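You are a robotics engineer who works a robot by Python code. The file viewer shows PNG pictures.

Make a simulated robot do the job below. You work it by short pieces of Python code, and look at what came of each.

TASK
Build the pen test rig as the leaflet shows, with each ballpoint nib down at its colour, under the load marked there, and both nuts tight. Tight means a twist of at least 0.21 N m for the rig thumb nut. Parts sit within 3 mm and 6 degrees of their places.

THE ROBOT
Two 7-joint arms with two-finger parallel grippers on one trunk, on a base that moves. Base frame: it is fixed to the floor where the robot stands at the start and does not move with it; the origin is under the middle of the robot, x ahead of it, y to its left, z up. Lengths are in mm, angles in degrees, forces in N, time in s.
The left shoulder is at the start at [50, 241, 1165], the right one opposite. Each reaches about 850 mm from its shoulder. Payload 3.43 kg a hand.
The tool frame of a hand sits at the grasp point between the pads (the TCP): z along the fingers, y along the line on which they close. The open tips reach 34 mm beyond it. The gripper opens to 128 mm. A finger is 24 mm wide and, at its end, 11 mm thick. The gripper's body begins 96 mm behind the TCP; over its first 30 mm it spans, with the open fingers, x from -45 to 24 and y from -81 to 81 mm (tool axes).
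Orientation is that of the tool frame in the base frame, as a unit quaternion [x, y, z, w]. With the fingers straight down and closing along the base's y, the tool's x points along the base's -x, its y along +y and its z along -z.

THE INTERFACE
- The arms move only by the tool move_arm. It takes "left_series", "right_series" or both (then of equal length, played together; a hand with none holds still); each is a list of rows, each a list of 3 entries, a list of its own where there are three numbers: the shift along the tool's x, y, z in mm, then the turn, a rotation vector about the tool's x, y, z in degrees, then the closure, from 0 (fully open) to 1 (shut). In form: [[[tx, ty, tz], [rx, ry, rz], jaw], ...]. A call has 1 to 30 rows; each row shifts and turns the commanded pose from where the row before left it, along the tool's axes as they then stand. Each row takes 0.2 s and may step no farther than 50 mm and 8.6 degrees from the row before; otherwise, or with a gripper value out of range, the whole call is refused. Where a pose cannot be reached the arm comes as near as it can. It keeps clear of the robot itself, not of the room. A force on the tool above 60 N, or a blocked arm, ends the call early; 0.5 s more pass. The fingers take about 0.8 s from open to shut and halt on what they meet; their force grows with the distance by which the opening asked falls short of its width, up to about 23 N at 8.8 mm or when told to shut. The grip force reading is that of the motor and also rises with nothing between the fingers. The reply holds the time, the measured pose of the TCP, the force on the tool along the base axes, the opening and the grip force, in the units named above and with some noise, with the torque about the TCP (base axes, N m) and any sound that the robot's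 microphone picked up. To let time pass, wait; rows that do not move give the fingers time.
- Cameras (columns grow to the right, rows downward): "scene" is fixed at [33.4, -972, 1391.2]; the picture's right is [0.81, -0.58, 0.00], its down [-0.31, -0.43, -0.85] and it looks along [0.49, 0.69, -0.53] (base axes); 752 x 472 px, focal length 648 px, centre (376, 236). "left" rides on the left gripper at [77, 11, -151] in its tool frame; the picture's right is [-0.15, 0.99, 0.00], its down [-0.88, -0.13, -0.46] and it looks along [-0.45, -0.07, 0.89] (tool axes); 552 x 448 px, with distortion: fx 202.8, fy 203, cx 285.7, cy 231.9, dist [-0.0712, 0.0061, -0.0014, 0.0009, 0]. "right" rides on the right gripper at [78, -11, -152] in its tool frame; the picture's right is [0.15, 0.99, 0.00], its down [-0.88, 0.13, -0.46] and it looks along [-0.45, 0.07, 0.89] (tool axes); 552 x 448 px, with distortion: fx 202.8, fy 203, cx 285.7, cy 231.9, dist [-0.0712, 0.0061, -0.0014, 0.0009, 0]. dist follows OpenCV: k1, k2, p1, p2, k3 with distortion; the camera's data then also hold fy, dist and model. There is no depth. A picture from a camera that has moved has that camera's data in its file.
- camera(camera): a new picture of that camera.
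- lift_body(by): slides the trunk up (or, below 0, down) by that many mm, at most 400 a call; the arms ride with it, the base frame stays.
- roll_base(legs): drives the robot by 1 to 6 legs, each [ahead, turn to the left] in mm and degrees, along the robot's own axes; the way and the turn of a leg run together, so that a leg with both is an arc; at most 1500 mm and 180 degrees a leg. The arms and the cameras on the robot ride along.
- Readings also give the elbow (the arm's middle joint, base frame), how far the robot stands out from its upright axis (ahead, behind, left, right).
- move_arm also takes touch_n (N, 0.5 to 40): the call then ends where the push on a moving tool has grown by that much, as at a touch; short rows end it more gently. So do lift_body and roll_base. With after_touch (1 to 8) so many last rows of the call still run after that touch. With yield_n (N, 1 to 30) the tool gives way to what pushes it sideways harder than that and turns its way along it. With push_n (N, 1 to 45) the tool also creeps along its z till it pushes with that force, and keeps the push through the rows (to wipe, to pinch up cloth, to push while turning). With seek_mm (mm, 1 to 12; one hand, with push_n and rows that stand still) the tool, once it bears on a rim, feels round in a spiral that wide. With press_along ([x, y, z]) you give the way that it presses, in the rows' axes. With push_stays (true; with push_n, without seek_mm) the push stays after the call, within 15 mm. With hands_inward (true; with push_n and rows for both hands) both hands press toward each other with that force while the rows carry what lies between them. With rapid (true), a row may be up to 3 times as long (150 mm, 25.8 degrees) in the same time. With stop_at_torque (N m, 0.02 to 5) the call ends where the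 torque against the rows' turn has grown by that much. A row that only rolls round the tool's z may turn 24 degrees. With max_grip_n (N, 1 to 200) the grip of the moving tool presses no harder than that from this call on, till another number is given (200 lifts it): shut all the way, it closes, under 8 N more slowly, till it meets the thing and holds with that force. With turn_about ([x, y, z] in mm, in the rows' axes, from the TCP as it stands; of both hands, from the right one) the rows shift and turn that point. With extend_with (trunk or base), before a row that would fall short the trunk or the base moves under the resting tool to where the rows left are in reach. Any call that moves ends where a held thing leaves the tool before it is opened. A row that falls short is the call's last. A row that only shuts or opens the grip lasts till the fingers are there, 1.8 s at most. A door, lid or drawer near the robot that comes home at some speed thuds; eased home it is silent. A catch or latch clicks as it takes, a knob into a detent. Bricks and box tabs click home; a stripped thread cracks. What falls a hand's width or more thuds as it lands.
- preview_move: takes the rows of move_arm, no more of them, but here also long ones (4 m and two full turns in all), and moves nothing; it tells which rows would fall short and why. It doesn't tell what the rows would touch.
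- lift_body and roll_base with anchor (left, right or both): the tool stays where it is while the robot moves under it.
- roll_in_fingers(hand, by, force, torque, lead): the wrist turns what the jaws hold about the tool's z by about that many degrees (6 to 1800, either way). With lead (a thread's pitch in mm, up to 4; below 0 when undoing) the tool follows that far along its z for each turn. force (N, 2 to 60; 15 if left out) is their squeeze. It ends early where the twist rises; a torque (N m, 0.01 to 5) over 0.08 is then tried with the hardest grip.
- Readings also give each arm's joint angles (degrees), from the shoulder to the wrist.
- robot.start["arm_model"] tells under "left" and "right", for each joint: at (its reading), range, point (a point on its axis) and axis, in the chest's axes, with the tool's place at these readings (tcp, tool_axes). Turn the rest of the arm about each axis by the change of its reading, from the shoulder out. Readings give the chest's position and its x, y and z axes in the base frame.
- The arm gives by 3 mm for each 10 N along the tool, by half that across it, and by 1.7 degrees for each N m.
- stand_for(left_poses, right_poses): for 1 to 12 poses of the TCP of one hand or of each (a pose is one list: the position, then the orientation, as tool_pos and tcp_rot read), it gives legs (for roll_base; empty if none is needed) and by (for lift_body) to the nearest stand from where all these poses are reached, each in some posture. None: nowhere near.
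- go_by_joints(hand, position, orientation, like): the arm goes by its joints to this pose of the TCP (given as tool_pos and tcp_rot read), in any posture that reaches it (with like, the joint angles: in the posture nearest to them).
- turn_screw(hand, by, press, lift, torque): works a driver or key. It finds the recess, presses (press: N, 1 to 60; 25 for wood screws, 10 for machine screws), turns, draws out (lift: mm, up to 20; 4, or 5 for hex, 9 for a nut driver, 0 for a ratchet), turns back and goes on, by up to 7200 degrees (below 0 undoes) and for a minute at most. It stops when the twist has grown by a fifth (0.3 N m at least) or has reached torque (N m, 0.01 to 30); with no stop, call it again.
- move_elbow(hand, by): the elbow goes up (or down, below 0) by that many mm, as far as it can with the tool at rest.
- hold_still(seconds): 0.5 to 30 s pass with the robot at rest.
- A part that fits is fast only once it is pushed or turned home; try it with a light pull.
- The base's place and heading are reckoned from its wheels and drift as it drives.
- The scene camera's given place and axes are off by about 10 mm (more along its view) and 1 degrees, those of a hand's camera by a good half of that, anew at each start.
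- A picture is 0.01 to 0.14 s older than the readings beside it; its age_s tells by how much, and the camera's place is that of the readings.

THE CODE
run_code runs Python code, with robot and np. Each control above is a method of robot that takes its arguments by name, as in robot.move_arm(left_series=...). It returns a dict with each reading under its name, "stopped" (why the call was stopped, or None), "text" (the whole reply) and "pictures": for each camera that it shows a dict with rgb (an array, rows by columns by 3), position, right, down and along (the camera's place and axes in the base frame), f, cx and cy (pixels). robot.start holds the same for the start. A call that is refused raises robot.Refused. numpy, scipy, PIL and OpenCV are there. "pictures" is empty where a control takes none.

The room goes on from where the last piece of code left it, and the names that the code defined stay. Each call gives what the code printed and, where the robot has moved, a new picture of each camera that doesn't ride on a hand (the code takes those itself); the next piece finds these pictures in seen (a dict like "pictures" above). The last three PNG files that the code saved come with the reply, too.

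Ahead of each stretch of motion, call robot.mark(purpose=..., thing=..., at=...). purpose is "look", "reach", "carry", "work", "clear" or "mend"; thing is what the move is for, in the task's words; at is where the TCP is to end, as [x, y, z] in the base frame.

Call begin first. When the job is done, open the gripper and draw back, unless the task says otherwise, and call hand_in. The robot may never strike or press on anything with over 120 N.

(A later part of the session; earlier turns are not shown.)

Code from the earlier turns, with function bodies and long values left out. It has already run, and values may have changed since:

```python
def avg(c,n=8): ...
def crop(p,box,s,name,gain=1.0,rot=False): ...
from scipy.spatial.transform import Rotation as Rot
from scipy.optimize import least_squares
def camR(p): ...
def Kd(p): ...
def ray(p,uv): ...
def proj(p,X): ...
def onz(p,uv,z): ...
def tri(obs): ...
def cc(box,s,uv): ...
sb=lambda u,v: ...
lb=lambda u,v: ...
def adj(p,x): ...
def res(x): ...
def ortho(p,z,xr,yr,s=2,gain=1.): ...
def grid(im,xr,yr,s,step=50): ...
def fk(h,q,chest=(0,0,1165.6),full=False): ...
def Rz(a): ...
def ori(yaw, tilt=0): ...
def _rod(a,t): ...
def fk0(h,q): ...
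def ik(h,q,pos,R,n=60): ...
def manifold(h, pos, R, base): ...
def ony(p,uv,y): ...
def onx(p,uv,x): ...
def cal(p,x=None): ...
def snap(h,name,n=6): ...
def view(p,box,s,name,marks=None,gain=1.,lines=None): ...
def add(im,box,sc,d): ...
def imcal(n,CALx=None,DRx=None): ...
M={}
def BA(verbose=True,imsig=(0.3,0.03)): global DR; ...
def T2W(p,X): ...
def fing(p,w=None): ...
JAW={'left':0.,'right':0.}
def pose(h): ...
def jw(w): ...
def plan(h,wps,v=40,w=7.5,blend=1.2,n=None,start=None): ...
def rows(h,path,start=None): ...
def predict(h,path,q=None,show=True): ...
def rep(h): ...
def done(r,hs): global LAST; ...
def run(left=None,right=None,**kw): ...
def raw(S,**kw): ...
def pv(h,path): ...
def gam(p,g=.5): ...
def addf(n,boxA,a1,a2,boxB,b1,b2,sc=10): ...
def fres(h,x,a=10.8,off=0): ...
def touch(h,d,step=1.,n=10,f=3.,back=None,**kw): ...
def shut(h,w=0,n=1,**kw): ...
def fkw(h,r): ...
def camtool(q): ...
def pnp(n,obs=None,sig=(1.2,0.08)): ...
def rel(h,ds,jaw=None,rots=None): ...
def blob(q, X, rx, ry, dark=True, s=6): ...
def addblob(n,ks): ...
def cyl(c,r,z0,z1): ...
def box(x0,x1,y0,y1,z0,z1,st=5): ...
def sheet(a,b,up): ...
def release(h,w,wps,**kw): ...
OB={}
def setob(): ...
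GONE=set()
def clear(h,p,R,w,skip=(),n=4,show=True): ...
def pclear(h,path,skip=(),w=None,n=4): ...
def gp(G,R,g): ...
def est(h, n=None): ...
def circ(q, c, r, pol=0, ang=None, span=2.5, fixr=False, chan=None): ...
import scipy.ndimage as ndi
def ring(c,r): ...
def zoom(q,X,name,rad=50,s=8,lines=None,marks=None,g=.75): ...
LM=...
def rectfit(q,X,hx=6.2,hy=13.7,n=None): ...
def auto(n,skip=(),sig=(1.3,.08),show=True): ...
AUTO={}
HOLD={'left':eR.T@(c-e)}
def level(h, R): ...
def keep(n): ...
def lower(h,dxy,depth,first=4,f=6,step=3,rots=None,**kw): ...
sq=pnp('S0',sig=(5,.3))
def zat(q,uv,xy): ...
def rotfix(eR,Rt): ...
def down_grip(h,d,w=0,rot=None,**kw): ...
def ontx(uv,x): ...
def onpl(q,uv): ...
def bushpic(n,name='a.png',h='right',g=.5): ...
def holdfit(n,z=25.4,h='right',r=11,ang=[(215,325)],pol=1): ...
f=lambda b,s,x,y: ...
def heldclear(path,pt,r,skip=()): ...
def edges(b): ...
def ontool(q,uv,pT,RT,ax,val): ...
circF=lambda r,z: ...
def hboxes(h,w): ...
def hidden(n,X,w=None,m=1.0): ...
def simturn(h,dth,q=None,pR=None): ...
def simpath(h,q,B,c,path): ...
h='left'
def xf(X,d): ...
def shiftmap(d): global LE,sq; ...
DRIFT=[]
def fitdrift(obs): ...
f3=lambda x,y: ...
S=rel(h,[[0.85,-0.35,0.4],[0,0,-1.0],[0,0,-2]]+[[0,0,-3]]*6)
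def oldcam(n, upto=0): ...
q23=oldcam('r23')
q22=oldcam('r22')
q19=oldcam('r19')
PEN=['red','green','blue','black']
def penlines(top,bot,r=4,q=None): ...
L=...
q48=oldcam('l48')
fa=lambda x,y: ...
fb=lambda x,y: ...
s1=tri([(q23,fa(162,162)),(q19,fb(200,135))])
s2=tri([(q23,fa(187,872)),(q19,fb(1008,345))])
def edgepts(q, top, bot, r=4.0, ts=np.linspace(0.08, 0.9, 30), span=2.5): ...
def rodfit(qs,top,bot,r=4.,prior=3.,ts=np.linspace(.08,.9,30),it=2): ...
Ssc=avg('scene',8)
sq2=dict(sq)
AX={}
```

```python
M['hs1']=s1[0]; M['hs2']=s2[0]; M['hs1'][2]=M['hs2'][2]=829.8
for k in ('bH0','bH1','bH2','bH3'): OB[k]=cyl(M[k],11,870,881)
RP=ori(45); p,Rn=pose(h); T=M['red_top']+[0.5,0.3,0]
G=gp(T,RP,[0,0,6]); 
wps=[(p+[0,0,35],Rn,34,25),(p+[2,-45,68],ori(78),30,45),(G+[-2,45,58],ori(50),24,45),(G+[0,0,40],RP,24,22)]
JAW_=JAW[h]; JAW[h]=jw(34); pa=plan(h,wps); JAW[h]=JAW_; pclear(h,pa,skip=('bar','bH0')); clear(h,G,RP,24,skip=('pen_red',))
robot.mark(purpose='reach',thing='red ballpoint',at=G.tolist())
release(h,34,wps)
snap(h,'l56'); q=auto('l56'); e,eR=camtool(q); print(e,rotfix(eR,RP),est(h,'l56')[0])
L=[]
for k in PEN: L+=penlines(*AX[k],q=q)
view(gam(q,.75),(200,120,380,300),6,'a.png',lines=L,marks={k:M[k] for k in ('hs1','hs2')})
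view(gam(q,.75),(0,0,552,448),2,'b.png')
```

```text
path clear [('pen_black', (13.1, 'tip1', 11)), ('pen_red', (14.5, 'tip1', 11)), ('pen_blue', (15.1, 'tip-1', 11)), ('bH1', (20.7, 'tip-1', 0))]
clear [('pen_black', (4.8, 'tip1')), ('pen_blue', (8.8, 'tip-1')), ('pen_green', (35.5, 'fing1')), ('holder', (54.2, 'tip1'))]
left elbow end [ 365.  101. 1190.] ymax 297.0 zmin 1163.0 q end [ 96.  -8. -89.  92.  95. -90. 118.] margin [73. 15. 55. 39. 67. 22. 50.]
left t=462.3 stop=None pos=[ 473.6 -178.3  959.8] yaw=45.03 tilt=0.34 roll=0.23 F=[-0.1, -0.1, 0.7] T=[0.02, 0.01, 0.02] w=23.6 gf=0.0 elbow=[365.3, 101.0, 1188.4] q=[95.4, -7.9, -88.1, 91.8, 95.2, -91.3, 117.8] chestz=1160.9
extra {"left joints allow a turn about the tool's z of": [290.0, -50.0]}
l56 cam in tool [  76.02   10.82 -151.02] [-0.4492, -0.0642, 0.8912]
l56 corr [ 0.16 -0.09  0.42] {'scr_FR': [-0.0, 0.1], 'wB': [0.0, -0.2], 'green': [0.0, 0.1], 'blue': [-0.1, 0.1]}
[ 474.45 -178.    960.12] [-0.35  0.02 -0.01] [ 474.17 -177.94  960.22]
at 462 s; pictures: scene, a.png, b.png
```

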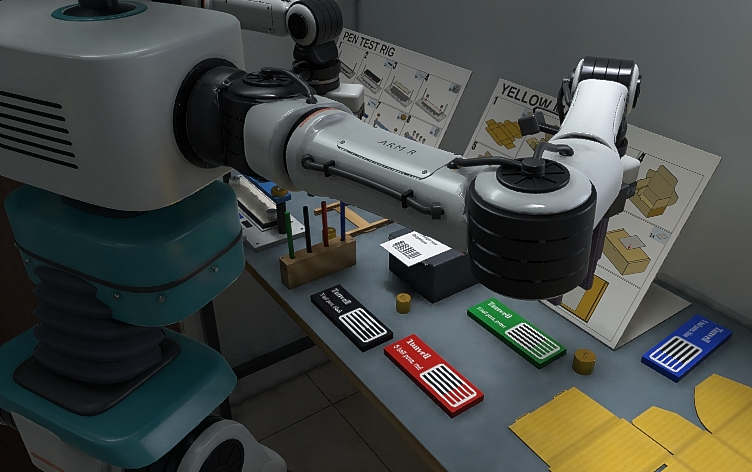

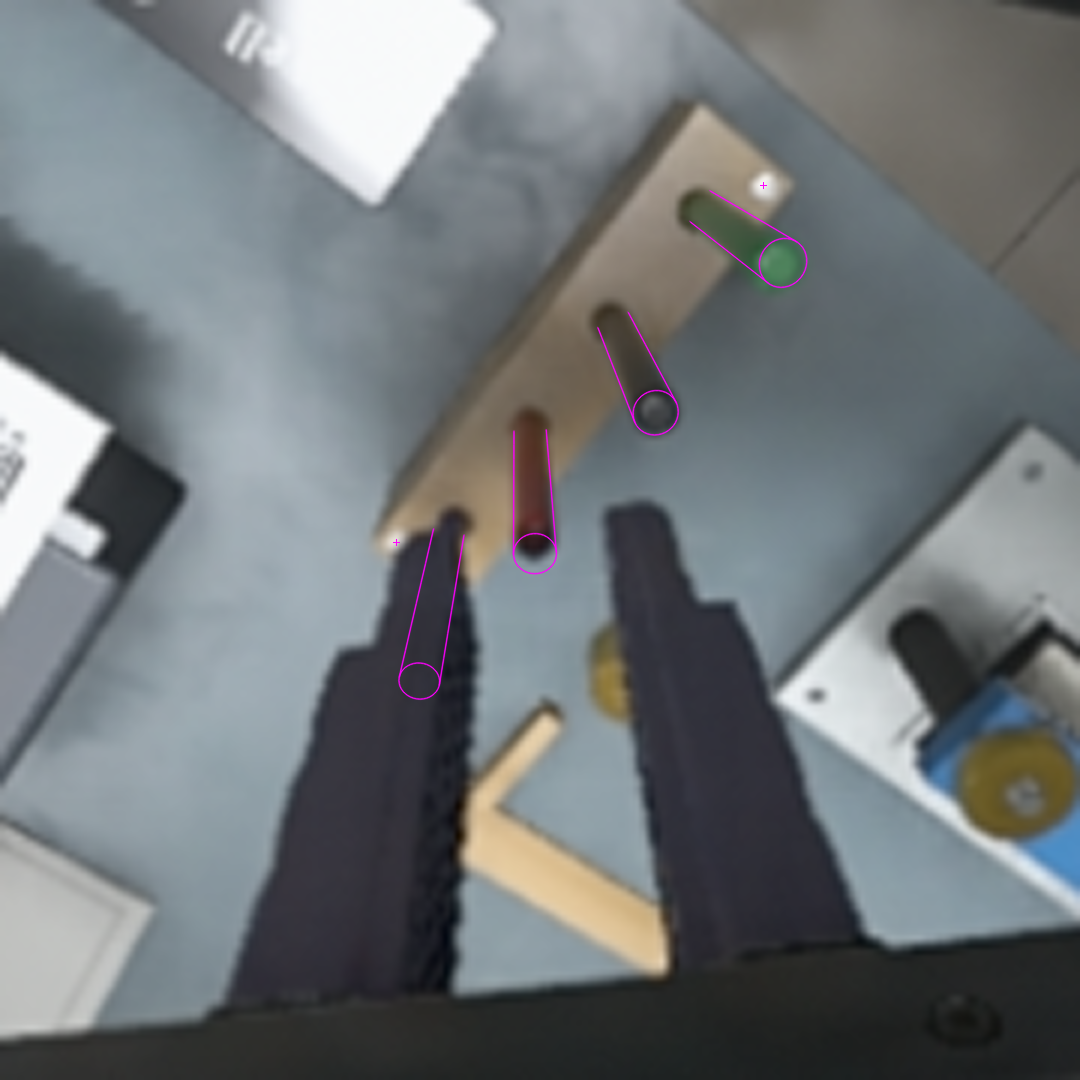

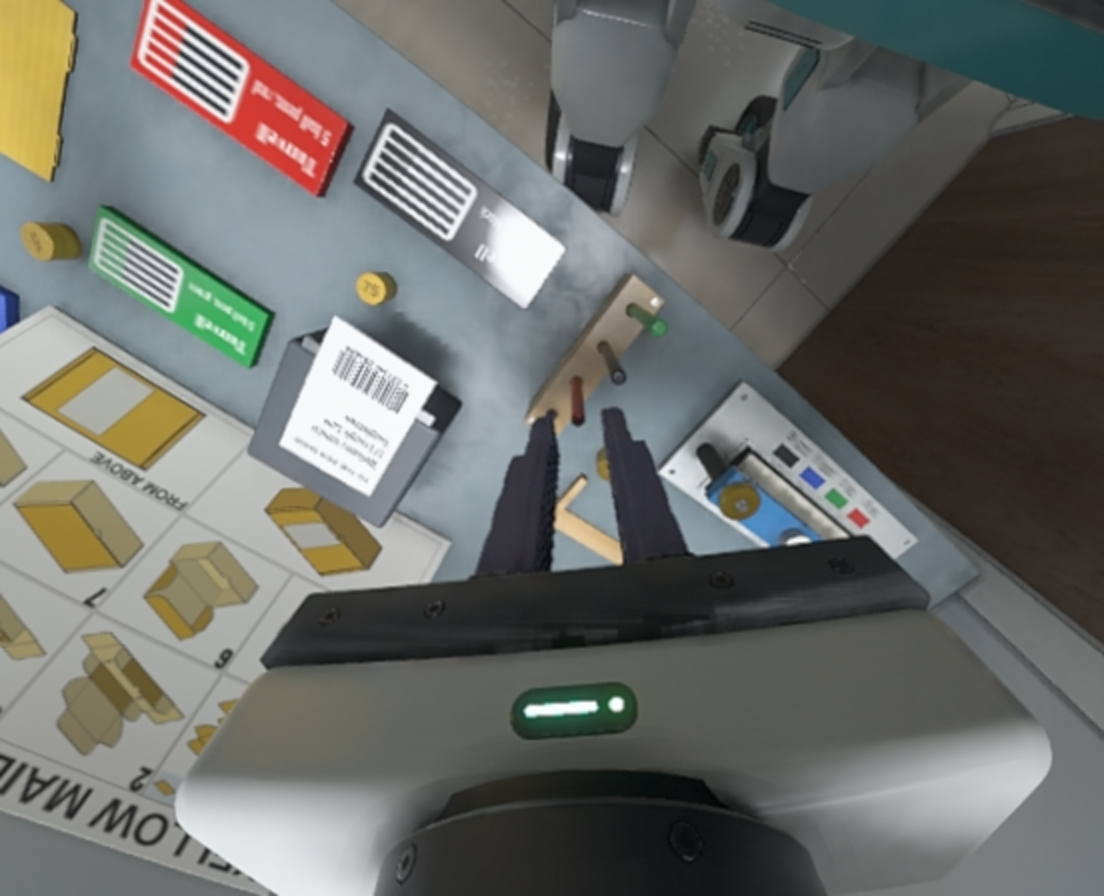

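```python
def pnpq(q,obs,sig=(1.2,.08)):
    X=np.array([o[0] for o in obs]);U=np.array([o[1] for o in obs])
    s=least_squares(lambda x:np.r_[((proj(adj(q,x),X)-U)/.25).ravel(),x/np.repeat(sig,3)],np.zeros(6),loss='soft_l1'); return adj(q,s.x)
def oldauto(n):
    qq=oldcam(n); obs=[(M[k],u) for k,u in AUTO[n].items() if k in M]
    return qq,obs
q23,o23=oldauto('r23'); q22,o22=oldauto('r22'); q19,o19=oldauto('r19')
q23=pnpq(q23,o23); q22=pnpq(q22,o22); q19=pnpq(q19,o19)
fc=lambda x,y:(200+(x+.5)/6-.5,120+(y+.5)/6-.5)
s1=tri([(q23,fa(162,162)),(q19,fb(200,135)),(q,fc(764,185))]); s2=tri([(q23,fa(187,872)),(q19,fb(1008,345)),(q,fc(395,541))]); print(s1,s2)
tops=dict(red=[(q23,fa(492,754)),(q,fc(535,538)),(q19,fb(8,450))],blue=[(q23,fa(487,1036)),(q19,fb(337,494))],black=[(q23,fa(517,394)),(q,fc(655,411))])
for k,o in tops.items(): print(k,tri(o))
print('green',onz(q,fc(783,262),912.2))
holes=dict(green=[(q23,fa(125,274)),(q,fc(699,207))],black=[(q23,fa(166,474)),(q,fc(610,321))],red=[(q23,fa(197,652)),(q,fc(529,425)),(q19,fb(695,246))],blue=[(q23,fa(222,803)),(q,fc(454,522)),(q19,fb(910,270))])
for k,o in holes.items(): print('hole',k,tri(o))
AX['red']=rodfit([q23,q,q19],[473.2,-180.1,912.2],[475.2,-178.8,828],prior=1.5)
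AX['blue']=rodfit([q23,q19,q22],[509.3,-180.3,912.2],[509,-179,828],prior=1.5)
AX['black']=rodfit([q23,q,q22],[441.3,-177.2,912.2],[442.5,-178.5,828],prior=1.5)
AX['green']=rodfit([q23,q,q22],[408.8,-177,912.2],[409.7,-178.6,828],prior=1.5)
L=[]
for k in PEN: L+=penlines(*AX[k],q=q23)
view(gam(q23,.8),(320,0,480,280),4,'a.png',lines=L)
L=[]
for k in PEN: L+=penlines(*AX[k],q=q19)
view(gam(q19,.8),(0,140,180,230),7,'b.png',lines=L)
```

```text
(array([ 397.59, -169.94,  828.51]), [[0.2, -0.5], [0.3, 0.3], [0.0, 0.1]]) (array([ 519.87, -187.65,  828.82]), [[0.0, -0.2], [0.2, 0.4], [0.2, 0.1]])
red (array([ 472.99, -179.95,  912.05]), [[0.9, -0.6], [-0.2, -0.0], [0.4, 0.2]])
blue (array([ 508.66, -180.07,  912.12]), [[0.5, -0.3], [0.3, 0.3]])
black (array([ 441.23, -177.33,  911.96]), [[-0.1, -0.3], [-0.1, 0.1]])
green [ 408.39 -176.61  912.2 ]
hole green (array([ 410.4 , -177.81,  823.91]), [[-0.2, -0.2], [0.0, 0.1]])
hole black (array([ 442.85, -178.86,  829.14]), [[-0.0, -0.0], [-0.0, 0.0]])
hole red (array([ 474.84, -178.49,  828.74]), [[-0.0, -0.4], [0.1, 0.2], [0.3, 0.4]])
hole blue (array([ 506.75, -178.36,  828.63]), [[-0.3, -0.3], [0.2, 0.3], [0.1, 0.3]])
rod top [ 474.06 -179.62  912.2 ] bot [ 474.88 -178.68  828.  ] r [4.04 3.3  3.77] inl 140 / 180 lean [-0.56 -0.64]
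rod top [ 508.87 -180.06  912.2 ] bot [ 508.57 -178.4   828.  ] r [4.32 3.84 3.89] inl 149 / 180 lean [ 0.2  -1.13]
rod top [ 441.38 -176.51  912.2 ] bot [ 442.43 -176.98  828.  ] r [4.12 3.59 4.02] inl 169 / 180 lean [-0.71  0.32]
rod top [ 409.04 -176.9   912.2 ] bot [ 410.41 -179.    828.  ] r [3.98 3.85 3.98] inl 151 / 175 lean [-0.94  1.43]
at 462 s; pictures: a.png, b.png
```

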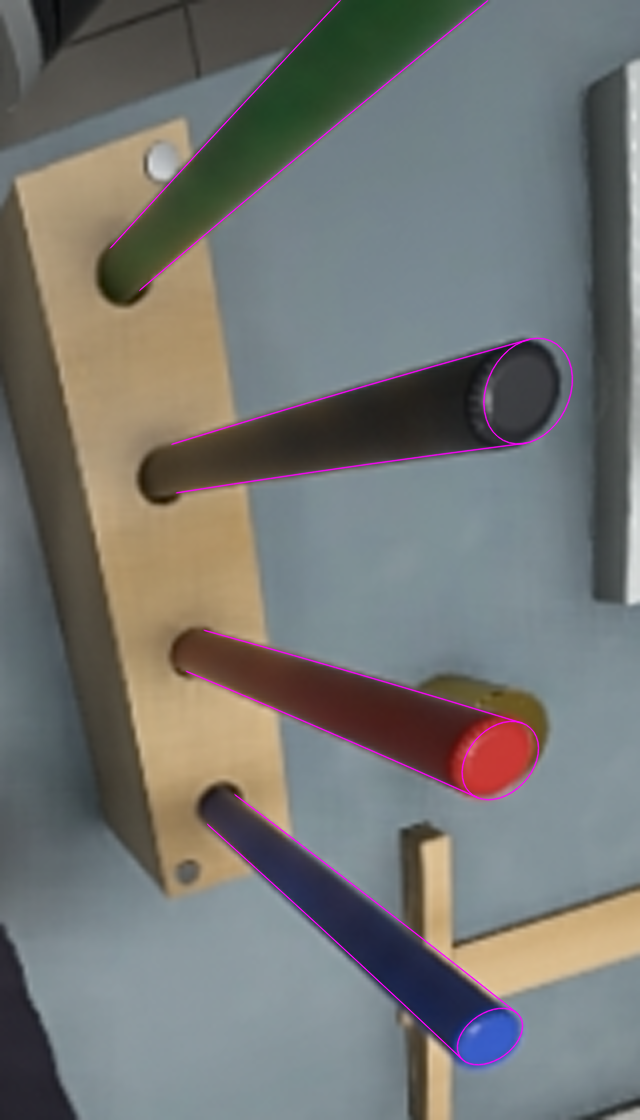

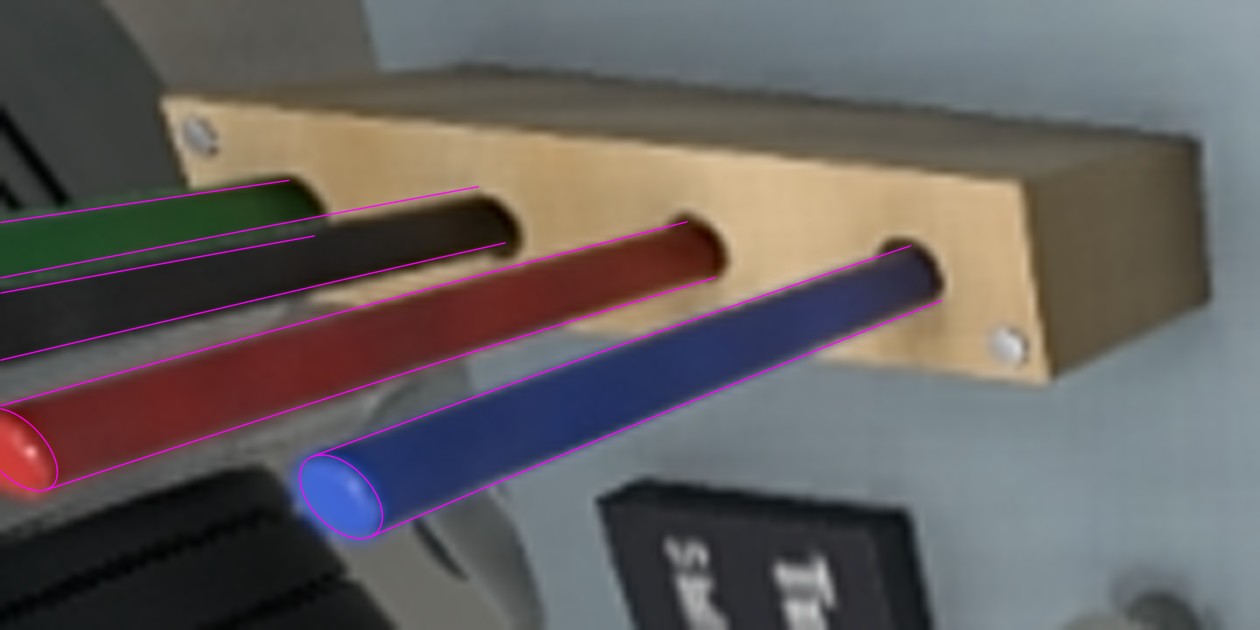

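```python
M['hs1']=np.array([397.6,-169.95,828.7]); M['hs2']=np.array([519.85,-187.65,828.7]); LM['hs1']=(2.3,1); LM['hs2']=(2.3,1)
HO=dict(green=[410.8,-179.0],black=[442.8,-178.8],red=[474.8,-178.6],blue=[506.8,-178.4])
for k,t in dict(green=[408.7,-176.9],black=[441.2,-177.3],red=[473.0,-180.0],blue=[508.7,-180.1]).items(): M[k+'_top']=np.r_[t,912.1]
def penR(k,yaw):
    o=M[k+'_top'][:2]-HO[k]; a=np.r_[o/np.linalg.norm(o)*1.8/84,1]; a/=np.linalg.norm(a)
    return Rot.from_rotvec(np.cross([0,0,1],a)).as_matrix()@ori(yaw),a
RP,ax=penR('red',30); G=M['red_top']+6*ax; print(G,ax); clear(h,G,RP,20,skip=('pen_red',))
dd=G-e; rv=rotfix(eR,RP); print(dd,rv)
S=rel(h,[dd*[.5,.5,.12],dd*[.5,.5,.16],dd*[0,0,.32],dd*[0,0,.27],dd*[0,0,.13]],jaw=20,rots=[rv/2,rv/2])
raw({h:S}); shut(h,0,max_grip_n=12)
snap(h,'l57'); q=auto('l57'); e,eR=camtool(q); print(e,rotfix(eR,RP),est(h,'l57')[0],'top in tool',eR.T@(M['red_top']-e))
view(gam(q,.75),(230,150,350,270),8,'a.png',lines=penlines(e+eR@[0,0,6],e+eR@[0,0,90],q=q))
```

```text
[ 472.9  -180.08  918.1 ] [-0.02 -0.01  1.  ]
clear [('pen_black', (9.6, 'tip1')), ('pen_blue', (14.5, 'tip-1')), ('pen_green', (40.0, 'tip1')), ('holder', (53.8, 'tip-1'))]
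[ -1.55  -2.08 -42.02] [  0.53  -0.8  -15.01]
left t=463.6 stop=None pos=[ 470.7 -180.8  916.5] yaw=30.02 tilt=1.06 roll=-0.05 F=[0.0, 0.8, 0.8] T=[0.02, -0.02, -0.01] w=19.7 gf=0.1 elbow=[366.5, 101.0, 1167.0] q=[91.7, -8.2, -92.7, 93.3, 90.4, -87.1, 104.1] chestz=1161.4
extra {"left joints allow a turn about the tool's z of": [270.0, -70.0]}
left t=464.6 stop=None pos=[ 473.2 -181.9  918.5] yaw=30.02 tilt=1.06 roll=-0.05 F=[-0.9, -0.1, -0.3] T=[0.05, 0.05, 0.01] w=7.8 gf=11.9 elbow=[364.2, 100.3, 1168.1] q=[91.8, -8.2, -92.6, 93.3, 90.5, -87.2, 104.1] chestz=1161.4
extra {"left joints allow a turn about the tool's z of": [270.0, -70.0]}
l57 cam in tool [  77.99   14.07 -149.57] [-0.4533, -0.0666, 0.8889]
l57 corr [ 0.3  -0.72  0.27] {'scr_FL': [-0.1, -0.1], 'scr_FR': [0.2, 0.2], 'wB': [-0.1, -0.1], 'green': [0.0, -0.0], 'blue': [-0.1, 0.1]}
[ 471.71 -180.63  917.57] [0.16 0.12 0.32] [ 472.4  -180.84  918.32] top in tool [-1.31 -0.09  5.5 ]
at 465 s; pictures: scene, a.png
```

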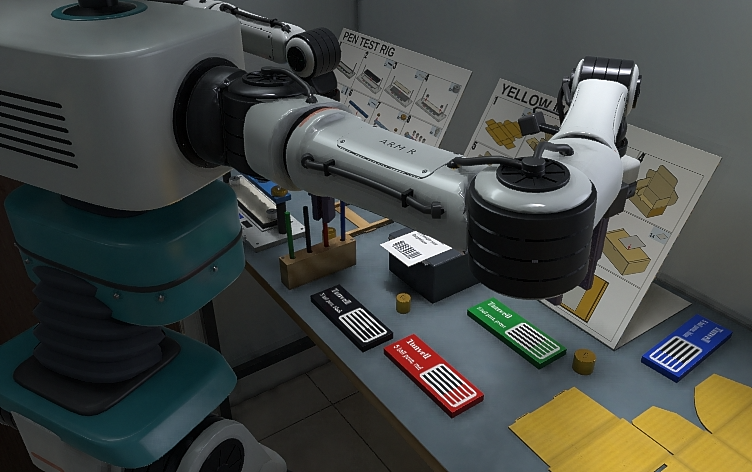

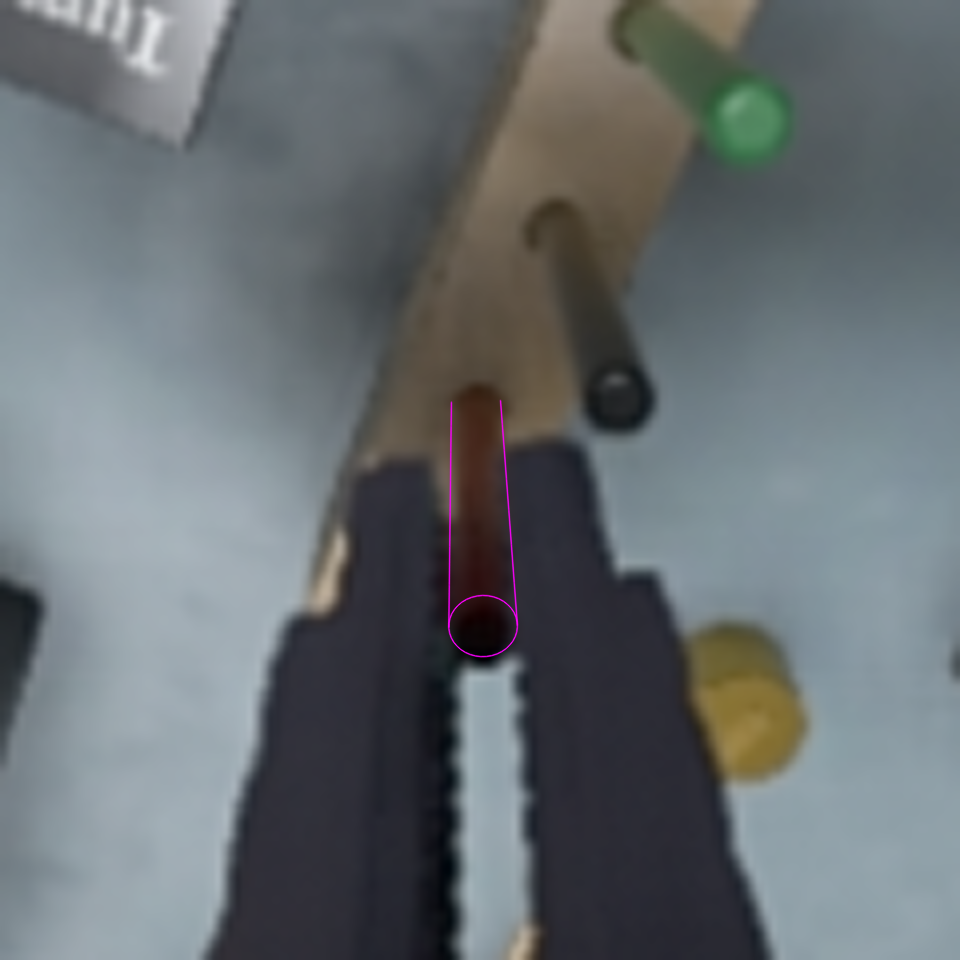

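```python
OB.pop('pen_red',None)
robot.mark(purpose='carry',thing='red ballpoint',at=[462.2,145.8,938])
raw({h:[[[0,0,-z],[0,0,0],1.0] for z in (10,18,22,18)]})
snap(h,'l58'); q=auto('l58'); e,eR=camtool(q); print(e,est(h,'l58')[0])
Ssc=avg('scene',8); sq2=dict(sq); sq2['rgb']=Ssc['rgb']
view(gam(q,.75),(250,160,330,250),10,'a.png',marks={z:e+eR@[-1.2,0,z] for z in (6,110,120,130,140)})
view(gam(sq2,.7),(275,190,365,280),10,'b.png',marks={**{z:e+eR@[-1.2,0,z] for z in (110,120,130,140)},'g':M['green_top'],'b':M['black_top'],'h':np.r_[HO['red'],828.6]})
```

```text
left t=465.9 stop=None pos=[ 473.8 -180.5  986.5] yaw=30.02 tilt=1.06 roll=-0.05 F=[0.8, 0.1, 0.7] T=[0.01, -0.02, 0.02] w=7.5 gf=11.8 elbow=[364.6, 98.7, 1202.9] q=[97.4, -8.2, -85.1, 92.0, 96.3, -93.7, 103.2] chestz=1161.4
extra {"left joints allow a turn about the tool's z of": [270.0, -70.0]}
l58 cam in tool [  77.72   13.92 -150.27] [-0.4521, -0.0686, 0.8893]
l58 corr [ 0.56 -0.52 -0.36] {'scr_FL': [0.0, -0.0], 'hs1': [0.1, -0.1], 'green': [-0.2, 0.2]}
[ 472.85 -179.23  985.59] [ 473.19 -179.92  986.62]
at 466 s; pictures: scene, a.png, b.png
```

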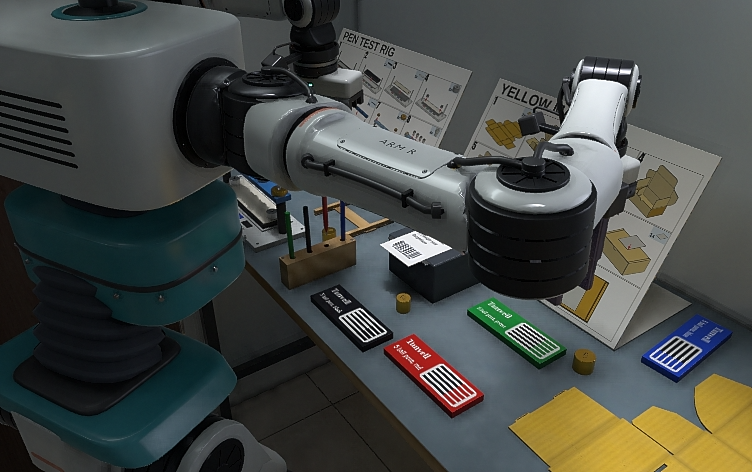

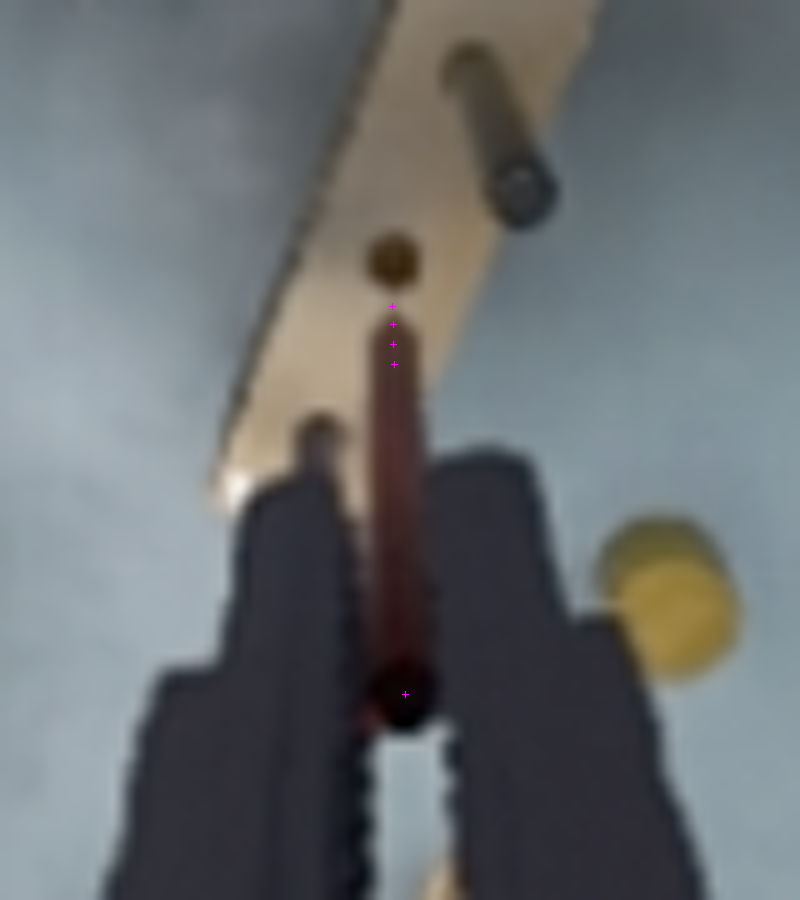

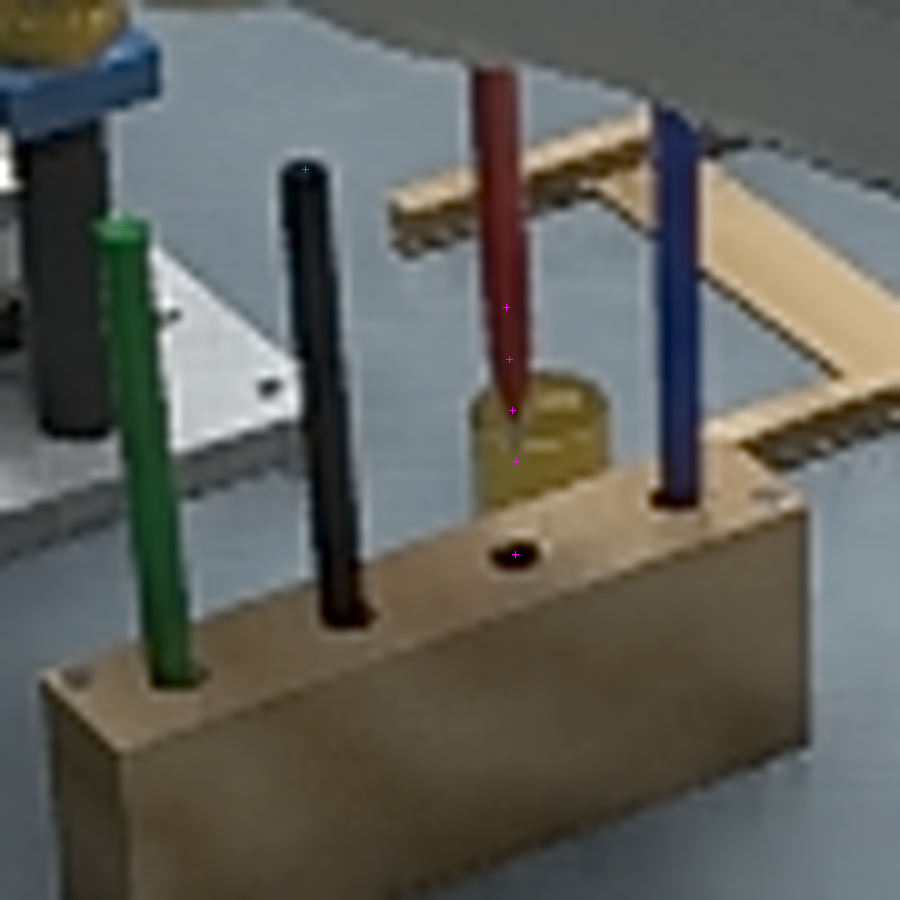

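```python
PL=132.4; HOLD[h]=np.array([-1.2,0,5.6]); R=ori(30); p,_=pose(h)
def nib(e,eR): return e+eR@(HOLD[h]+[0,0,PL])
tg=gp(M['bH0']+[0,0,5],R,HOLD[h]+[0,0,PL])
pa=plan(h,[(p+[-2,55,42],R,None,35),(p+[-6,130,54],R,None,45),(tg+[0,-25,14],R,None,45),(tg+[0,0,7],R,None,18),(tg,R,None,8)])
predict(h,pa); pclear(h,pa,w=8); heldclear(pa,[HOLD[h]+[0,0,z] for z in (40,60,80,100,115,128)],4)
run(left=pa)
snap(h,'l59'); q=auto('l59',skip=('bH0',)); e,eR=camtool(q); print(e,rotfix(eR,R),'target',tg,est(h,'l59')[0],'nib',nib(e,eR))
c,_=circ(q,M['bH0'],11.1,1,span=2)
view(gam(q,.75),(255,160,325,240),12,'a.png',marks={'n':nib(e,eR),'b':c},lines=[ring(c,11.1),ring(nib(e,eR)+[0,0,16],4)])
```

```text
left elbow end [ 209.  293. 1190.] ymax 293.0 zmin 1190.0 q end [  96.   39.  -80.   99.   97. -103.   64.] margin [70. 17. 63. 41. 62. 11. 70.]
path clear [('pen_blue', (51.4, 'tip-1', 0)), ('pen_black', (51.8, 'tip1', 0)), ('pen_green', (67.0, 'tip1', 0)), ('bH0', (108.7, 'tip1', 10))]
held clear [('bH0', (5.1, 10)), ('bar', (16.1, 10)), ('bH1', (18.8, 7)), ('bH2', (20.3, 6))]
left t=468.4 stop=None pos=[ 458.5  144.3 1022. ] yaw=29.91 tilt=0.19 roll=-0.17 F=[-0.6, -0.3, 0.3] T=[0.0, -0.01, 0.0] w=7.5 gf=11.5 elbow=[205.1, 293.8, 1189.2] q=[95.5, 39.4, -79.4, 100.1, 96.7, -103.0, 64.4] chestz=1161.3
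extra {"left joints allow a turn about the tool's z of": [230.0, -110.0]}
l59 cam in tool [  74.79   11.83 -152.39] [-0.4506, -0.0678, 0.8901]
l59 corr [-1.19 -0.83 -1.6 ] {'scr_FR': [0.1, 0.0], 'wC': [0.1, 0.1], 'bH2': [-0.1, -0.3], 'red': [0.1, 0.1], 'green': [-0.1, -0.0], 'blue': [-0.1, 0.0], 'black': [0.0, -0.0]}
[ 458.95  145.06 1021.82] [0.04 0.27 0.31] target [ 461.12  145.21 1023.7 ] [ 459.24  144.9  1022.89] nib [460.63 145.57 883.82]
circle [463.2  145.45 880.7 ] d=22.06 inl 36 / 72
at 468 s; pictures: scene, a.png
```

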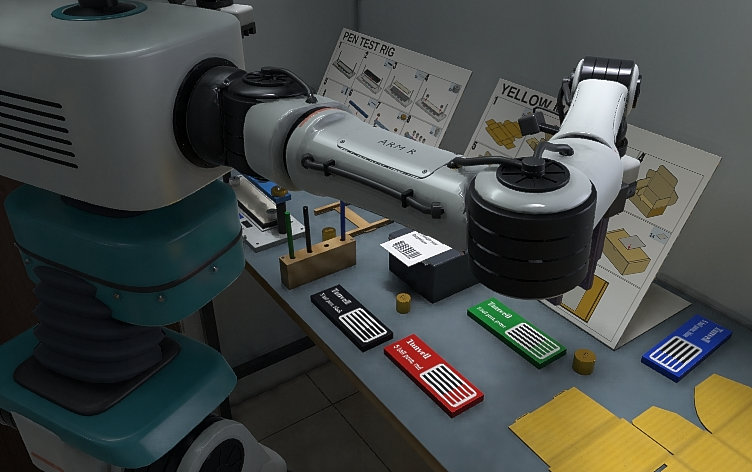

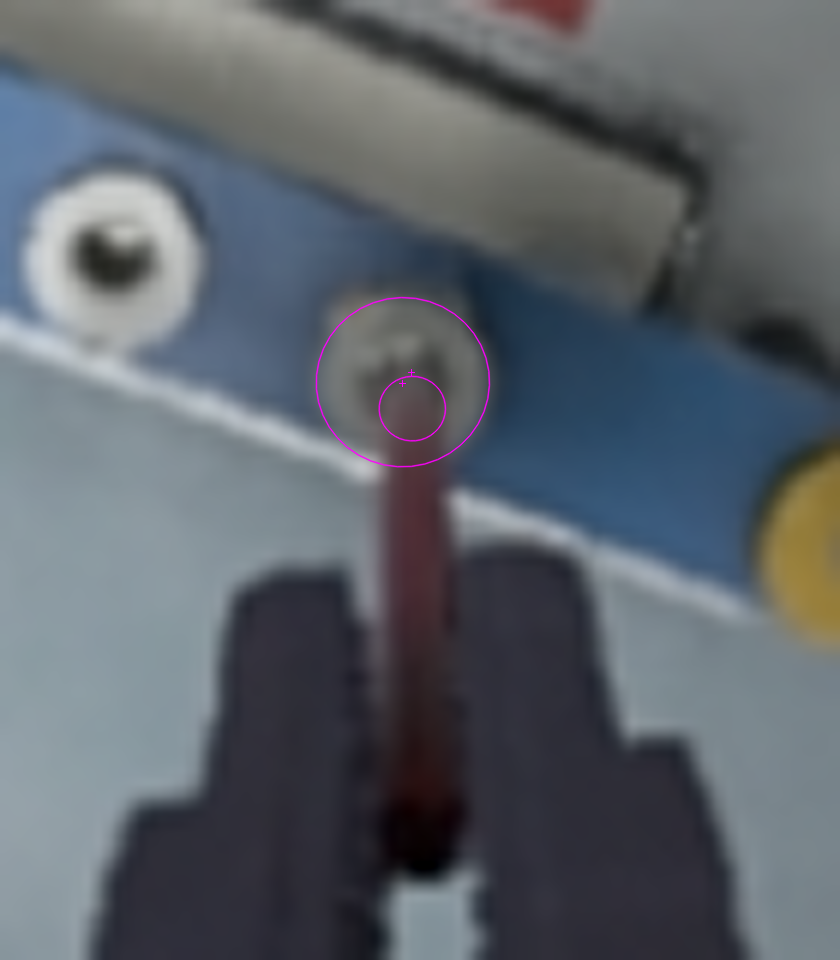

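```python
dxy=np.array([462.3,145.45])-nib(e,R)[:2]; print(dxy)
r=lower(h,dxy,82,first=2,f=3,step=5,rots=[rotfix(eR,R)])
snap(h,'l60'); q=auto('l60',skip=('bH0',)); e,eR=camtool(q); print(e,rotfix(eR,R),est(h,'l60')[0],'nib',nib(e,eR))
view(gam(q,.6),(235,140,345,250),8,'a.png',marks={'n':nib(e,eR)},lines=[ring(M['bH0'],11.1)])
```

```text
[ 2.31 -0.21]
left t=472.6 stop=stopped in row 17 (left hand): the force on the tool changed by as much as was asked; the commanded pose now lies on the row's line, as far along as the tool got pos=[460.7 144.  943.5] yaw=30.38 tilt=0.22 roll=-0.06 F=[0.0, 0.2, 0.9] T=[0.03, 0.0, 0.04] w=7.5 gf=11.7 elbow=[205.6, 299.4, 1154.8] q=[87.6, 40.5, -84.0, 102.5, 89.1, -94.6, 64.9] chestz=1162.0
extra {"left joints allow a turn about the tool's z of": [230.0, -100.0], 'stopped in row 17 (left hand)': "the force on the tool changed by as much as was asked; the commanded pose now lies on the row's line, as far along as the tool got"}
l60 cam in tool [  76.75   11.09 -149.61] [-0.4504, -0.0661, 0.8904]
l60 corr [ 0.01 -0.07 -0.66] {'scr_FL': [0.1, -0.0], 'scr_FR': [0.0, -0.1], 'bH1': [-0.2, 0.5], 'bH2': [-0.1, -0.5], 'bH3': [0.3, -0.5], 'red': [0.1, 0.3], 'green': [-0.1, 0.0], 'blue': [-0.1, 0.0], 'black': [0.0, 0.1]}
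[460.99 144.13 941.51] [-0.08  0.25 -0.33] [460.59 143.86 942.58] nib [462.63 144.92 803.51]
at 473 s; pictures: scene, a.png
```

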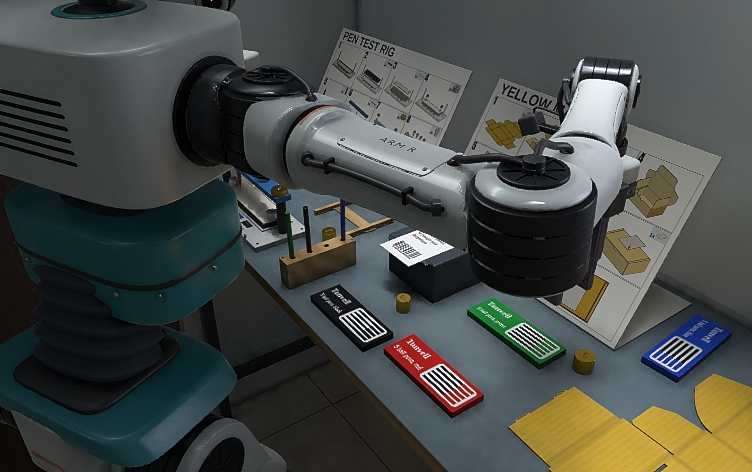

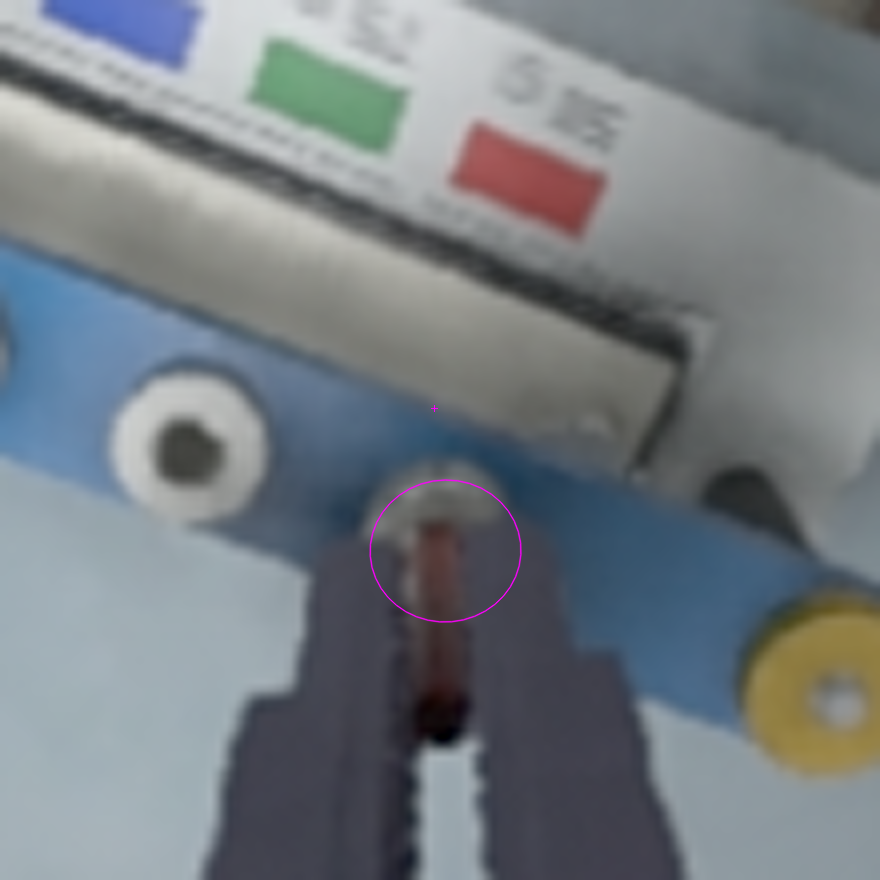

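```python
def to_pen(k,name,wopen=22):
    global RP,ax,G,q,e,eR
    RP,ax=penR(k,30); G=M[k+'_top']+6*ax; p,Rn=pose(h)
    wps=[(p+[0,0,42],Rn,wopen,25),(p+[(G[0]-p[0])*.15,-45,52],None,wopen,42),(G+[(p[0]-G[0])*.12,40,56],RP,wopen,45),(G+40*ax,RP,wopen,22)]
    JAW_=JAW[h]; JAW[h]=jw(wopen); pa=plan(h,wps); JAW[h]=JAW_; pclear(h,pa); clear(h,G,RP,wopen,skip=('pen_'+k,))
    robot.mark(purpose='reach',thing=k+' ballpoint',at=G.tolist())
    release(h,wopen,wps)
    snap(h,name); q=auto(name); e,eR=camtool(q); print(e,rotfix(eR,RP),est(h,name)[0])
    t=M[k+'_top']; c,_=circ(q,t,4,0,span=1.5); 
    zoom(q,t,'a.png',rad=35,s=12,lines=penlines(t,t-84*ax,q=q)); return c
GONE.add('bH0'); OB['p0']=cyl(M['H0'],4.5,805,937)
c=to_pen('green','l61')
```

```text
path clear [('p0', (5.6, 'tip1', 0)), ('pen_green', (13.9, 'tip-1', 11)), ('pen_black', (17.5, 'tip-1', 10)), ('bH0', (37.9, 'tip1', 0))]
clear [('pen_black', (12.4, 'tip-1')), ('holder', (53.6, 'tip1')), ('pen_blue', (74.4, 'fing-1')), ('table', (103.9, 'tip1'))]
left elbow end [ 358.  124. 1175.] ymax 297.0 zmin 1158.0 q end [ 92.  -4. -86. 109.  93. -93. 115.] margin [77. 19. 61. 31. 68. 16. 57.]
left t=476.1 stop=None pos=[ 410.  -174.5  959. ] yaw=29.91 tilt=-0.13 roll=-0.92 F=[-0.5, -0.2, 0.0] T=[-0.01, -0.02, 0.02] w=22.4 gf=0.1 elbow=[358.3, 119.6, 1170.1] q=[91.1, -3.7, -85.0, 108.1, 92.3, -93.5, 114.6] chestz=1162.0
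extra {"left joints allow a turn about the tool's z of": [280.0, -60.0]}
l61 cam in tool [  78.95   11.34 -149.33] [-0.4506, -0.0648, 0.8904]
l61 corr [1.65 0.12 0.38] {'blue': [-0.0, 0.1]}
[ 409.83 -174.92  957.74] [-0.04 -0.5   0.04] [ 408.29 -174.72  957.86]
circle [ 409.05 -176.99  912.1 ] d=7.94 inl 52 / 72
box (np.int64(254), np.int64(176), np.int64(324), np.int64(246)) scale 12
at 476 s; pictures: scene, a.png
```

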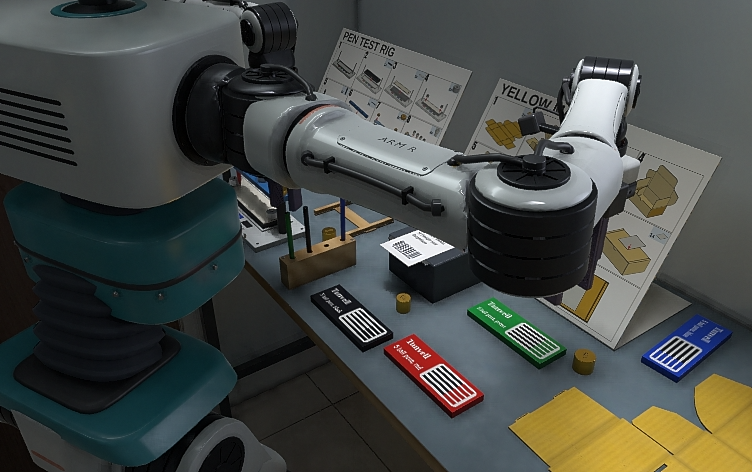

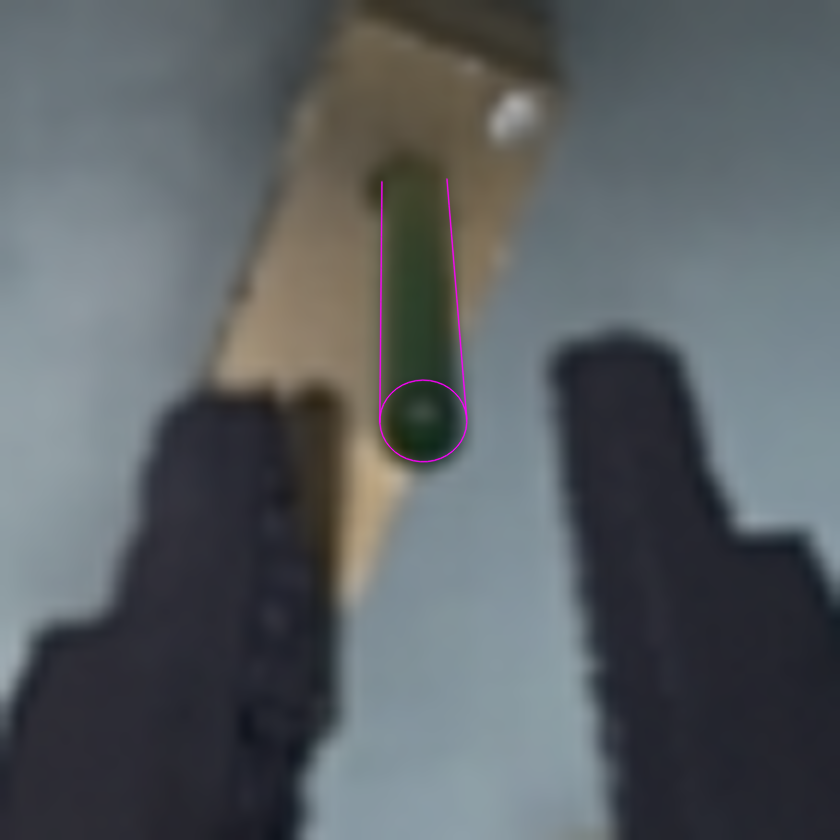

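```python
def grip_pen(k,c,name):
    global q,e,eR
    dd=c+6*ax-e; rv=rotfix(eR,RP); print(dd,rv)
    S=rel(h,[dd*[.6,.6,.2],dd*[.3,.3,.34],dd*[.1,.1,.3],dd*[0,0,.16]],rots=[rv])+[[[0,0,0],[0,0,0],JAW[h]],[[0,0,0],[0,0,0],1.0]]
    raw({h:S},max_grip_n=12)
    snap(h,name); q=auto(name); e,eR=camtool(q); print(e,rotfix(eR,RP),est(h,name)[0],'top in tool',eR.T@(c-e))
    HOLD[h]=eR.T@(c-e); HOLD[h][1]=0
    view(gam(q,.6),(250,180,330,260),10,'a.png',lines=penlines(e+eR@HOLD[h],e+eR@(HOLD[h]+[0,0,84]),q=q))
grip_pen('green',np.array([408.95,-176.95,912.1]),'l62')
```

```text
[ -0.97  -1.94 -39.65] [-0.04 -0.5   0.04]
left t=478.3 stop=None pos=[ 408.  -178.6  917.5] yaw=30.01 tilt=0.40 roll=-1.17 F=[0.6, -0.8, 0.5] T=[0.05, -0.01, -0.03] w=7.4 gf=13.3 elbow=[359.4, 123.9, 1153.5] q=[88.1, -3.8, -90.5, 108.7, 87.2, -89.3, 115.2] chestz=1164.8
extra {"left joints allow a turn about the tool's z of": [280.0, -60.0]}
l62 cam in tool [  75.82   11.98 -151.51] [-0.4501, -0.0692, 0.8902]
l62 corr [0.25 0.36 0.18] {'scr_FL': [-0.1, 0.2], 'blue': [-0.1, -0.0], 'black': [0.1, -0.1]}
[ 409.05 -177.31  918.22] [0.09 0.15 0.1 ] [ 408.39 -178.24  918.2 ] top in tool [-0.05  0.5   6.11]
at 478 s; pictures: scene, a.png
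```

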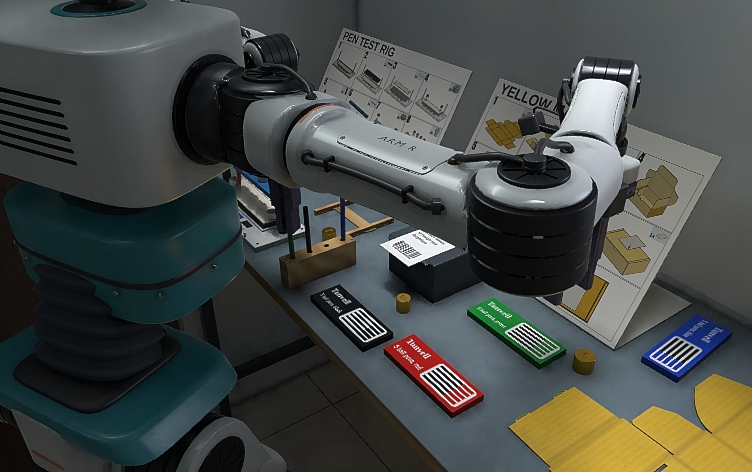

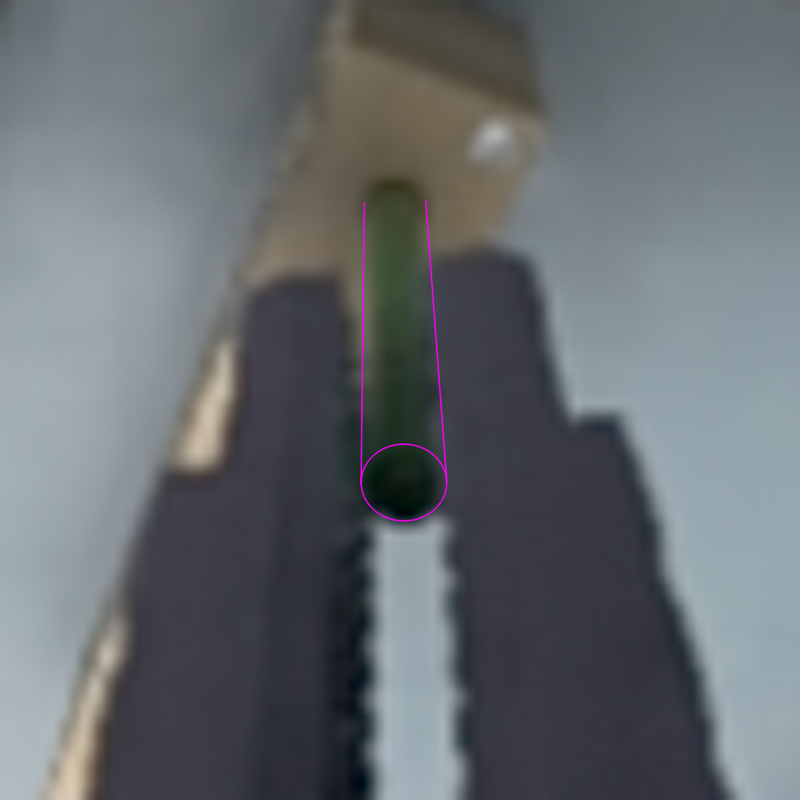

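```python
M['bH1'][:2]=[461.95,105.9]; M['bH2'][:2]=[462.8,66.1]; M['bH3'][:2]=[463.0,25.8]
def carry_pen(k,b,name):
    global q,e,eR,R
    OB.pop('pen_'+k,None); R=ori(30); p,Rn=pose(h); up=-Rn[:,2]
    tg=gp(M[b]+[0,0,6.5],R,HOLD[h]+[0,0,PL]); dx=tg[0]-p[0]
    pa=plan(h,[(p+14*up,Rn,None,14),(p+78*up,Rn,None,26),(p+[dx*.3,58,112],R,None,38),(tg+[-dx*.05,-28,14],R,None,45),(tg+[0,0,7],R,None,18),(tg,R,None,8)])
    predict(h,pa); pclear(h,pa,w=8); heldclear(pa[4:],[HOLD[h]+[0,0,z] for z in (40,60,80,100,115,128)],4)
    print([(P_[0]-p).round(0).tolist() for P_ in pa[:7]])
    robot.mark(purpose='carry',thing=k+' ballpoint',at=[float(tg[0]),float(tg[1]),943.])
    run(left=pa)
    snap(h,name); q=auto(name,skip=(b,)); e,eR=camtool(q); print(e,rotfix(eR,R),'target',tg,est(h,name)[0],'nib',nib(e,eR))
    c,_=circ(q,M[b],11.1,1,span=2,ang=[(50,120),(300,370)],fixr=True)
    view(gam(q,.75),(255,160,325,240),12,'a.png',marks={'n':nib(e,eR),'b':M[b]},lines=[ring(M[b],11.1),ring(nib(e,eR)+[0,0,16],4)])
carry_pen('green','bH1','l63')
```

```text
left elbow end [ 231.  281. 1183.] ymax 281.0 zmin 1156.0 q end [  93.   34.  -76.  102.   96. -105.   71.] margin [73. 19. 57. 35. 63.  9. 57.]
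path clear [('pen_black', (13.8, 'tip-1', 0)), ('p0', (57.1, 'tip1', 13)), ('holder', (58.6, 'tip1', 0)), ('pen_blue', (78.4, 'tip-1', 0))]
held clear [('bH1', (6.6, 9)), ('bar', (17.6, 9)), ('nutRp', (17.8, 3)), ('bH2', (19.6, 6))]
[[-0.0, 0.0, 5.0], [-0.0, 0.0, 23.0], [-1.0, 1.0, 47.0], [-0.0, 3.0, 72.0], [6.0, 24.0, 92.0], [15.0, 56.0, 108.0], [23.0, 96.0, 114.0]]
left t=481.6 stop=None pos=[ 461.   107.6 1026.2] yaw=29.91 tilt=-0.09 roll=-0.33 F=[-1.1, -0.3, -0.2] T=[0.0, 0.0, 0.0] w=7.4 gf=13.3 elbow=[221.8, 285.6, 1203.6] q=[98.2, 35.7, -82.5, 101.8, 99.4, -100.3, 70.0] chestz=1164.4
extra {"left joints allow a turn about the tool's z of": [240.0, -100.0]}
l63 cam in tool [  77.15   12.22 -150.85] [-0.4502, -0.0655, 0.8905]
l63 corr [ 1.29 -0.31 -0.34] {'bH3': [-0.0, -0.2], 'red': [-0.0, 0.2], 'green': [-0.1, 0.1], 'blue': [-0.1, 0.0], 'black': [0.1, -0.0]}
[ 461.62  108.27 1025.74] [0.29 0.09 0.18] target [ 461.91  105.87 1025.71] [ 460.8   107.75 1026.31] nib [461.9  107.6  887.23]
circle [461.74 105.74 880.7 ] d=22.20 inl 20 / 36
at 482 s; pictures: scene, a.png
```

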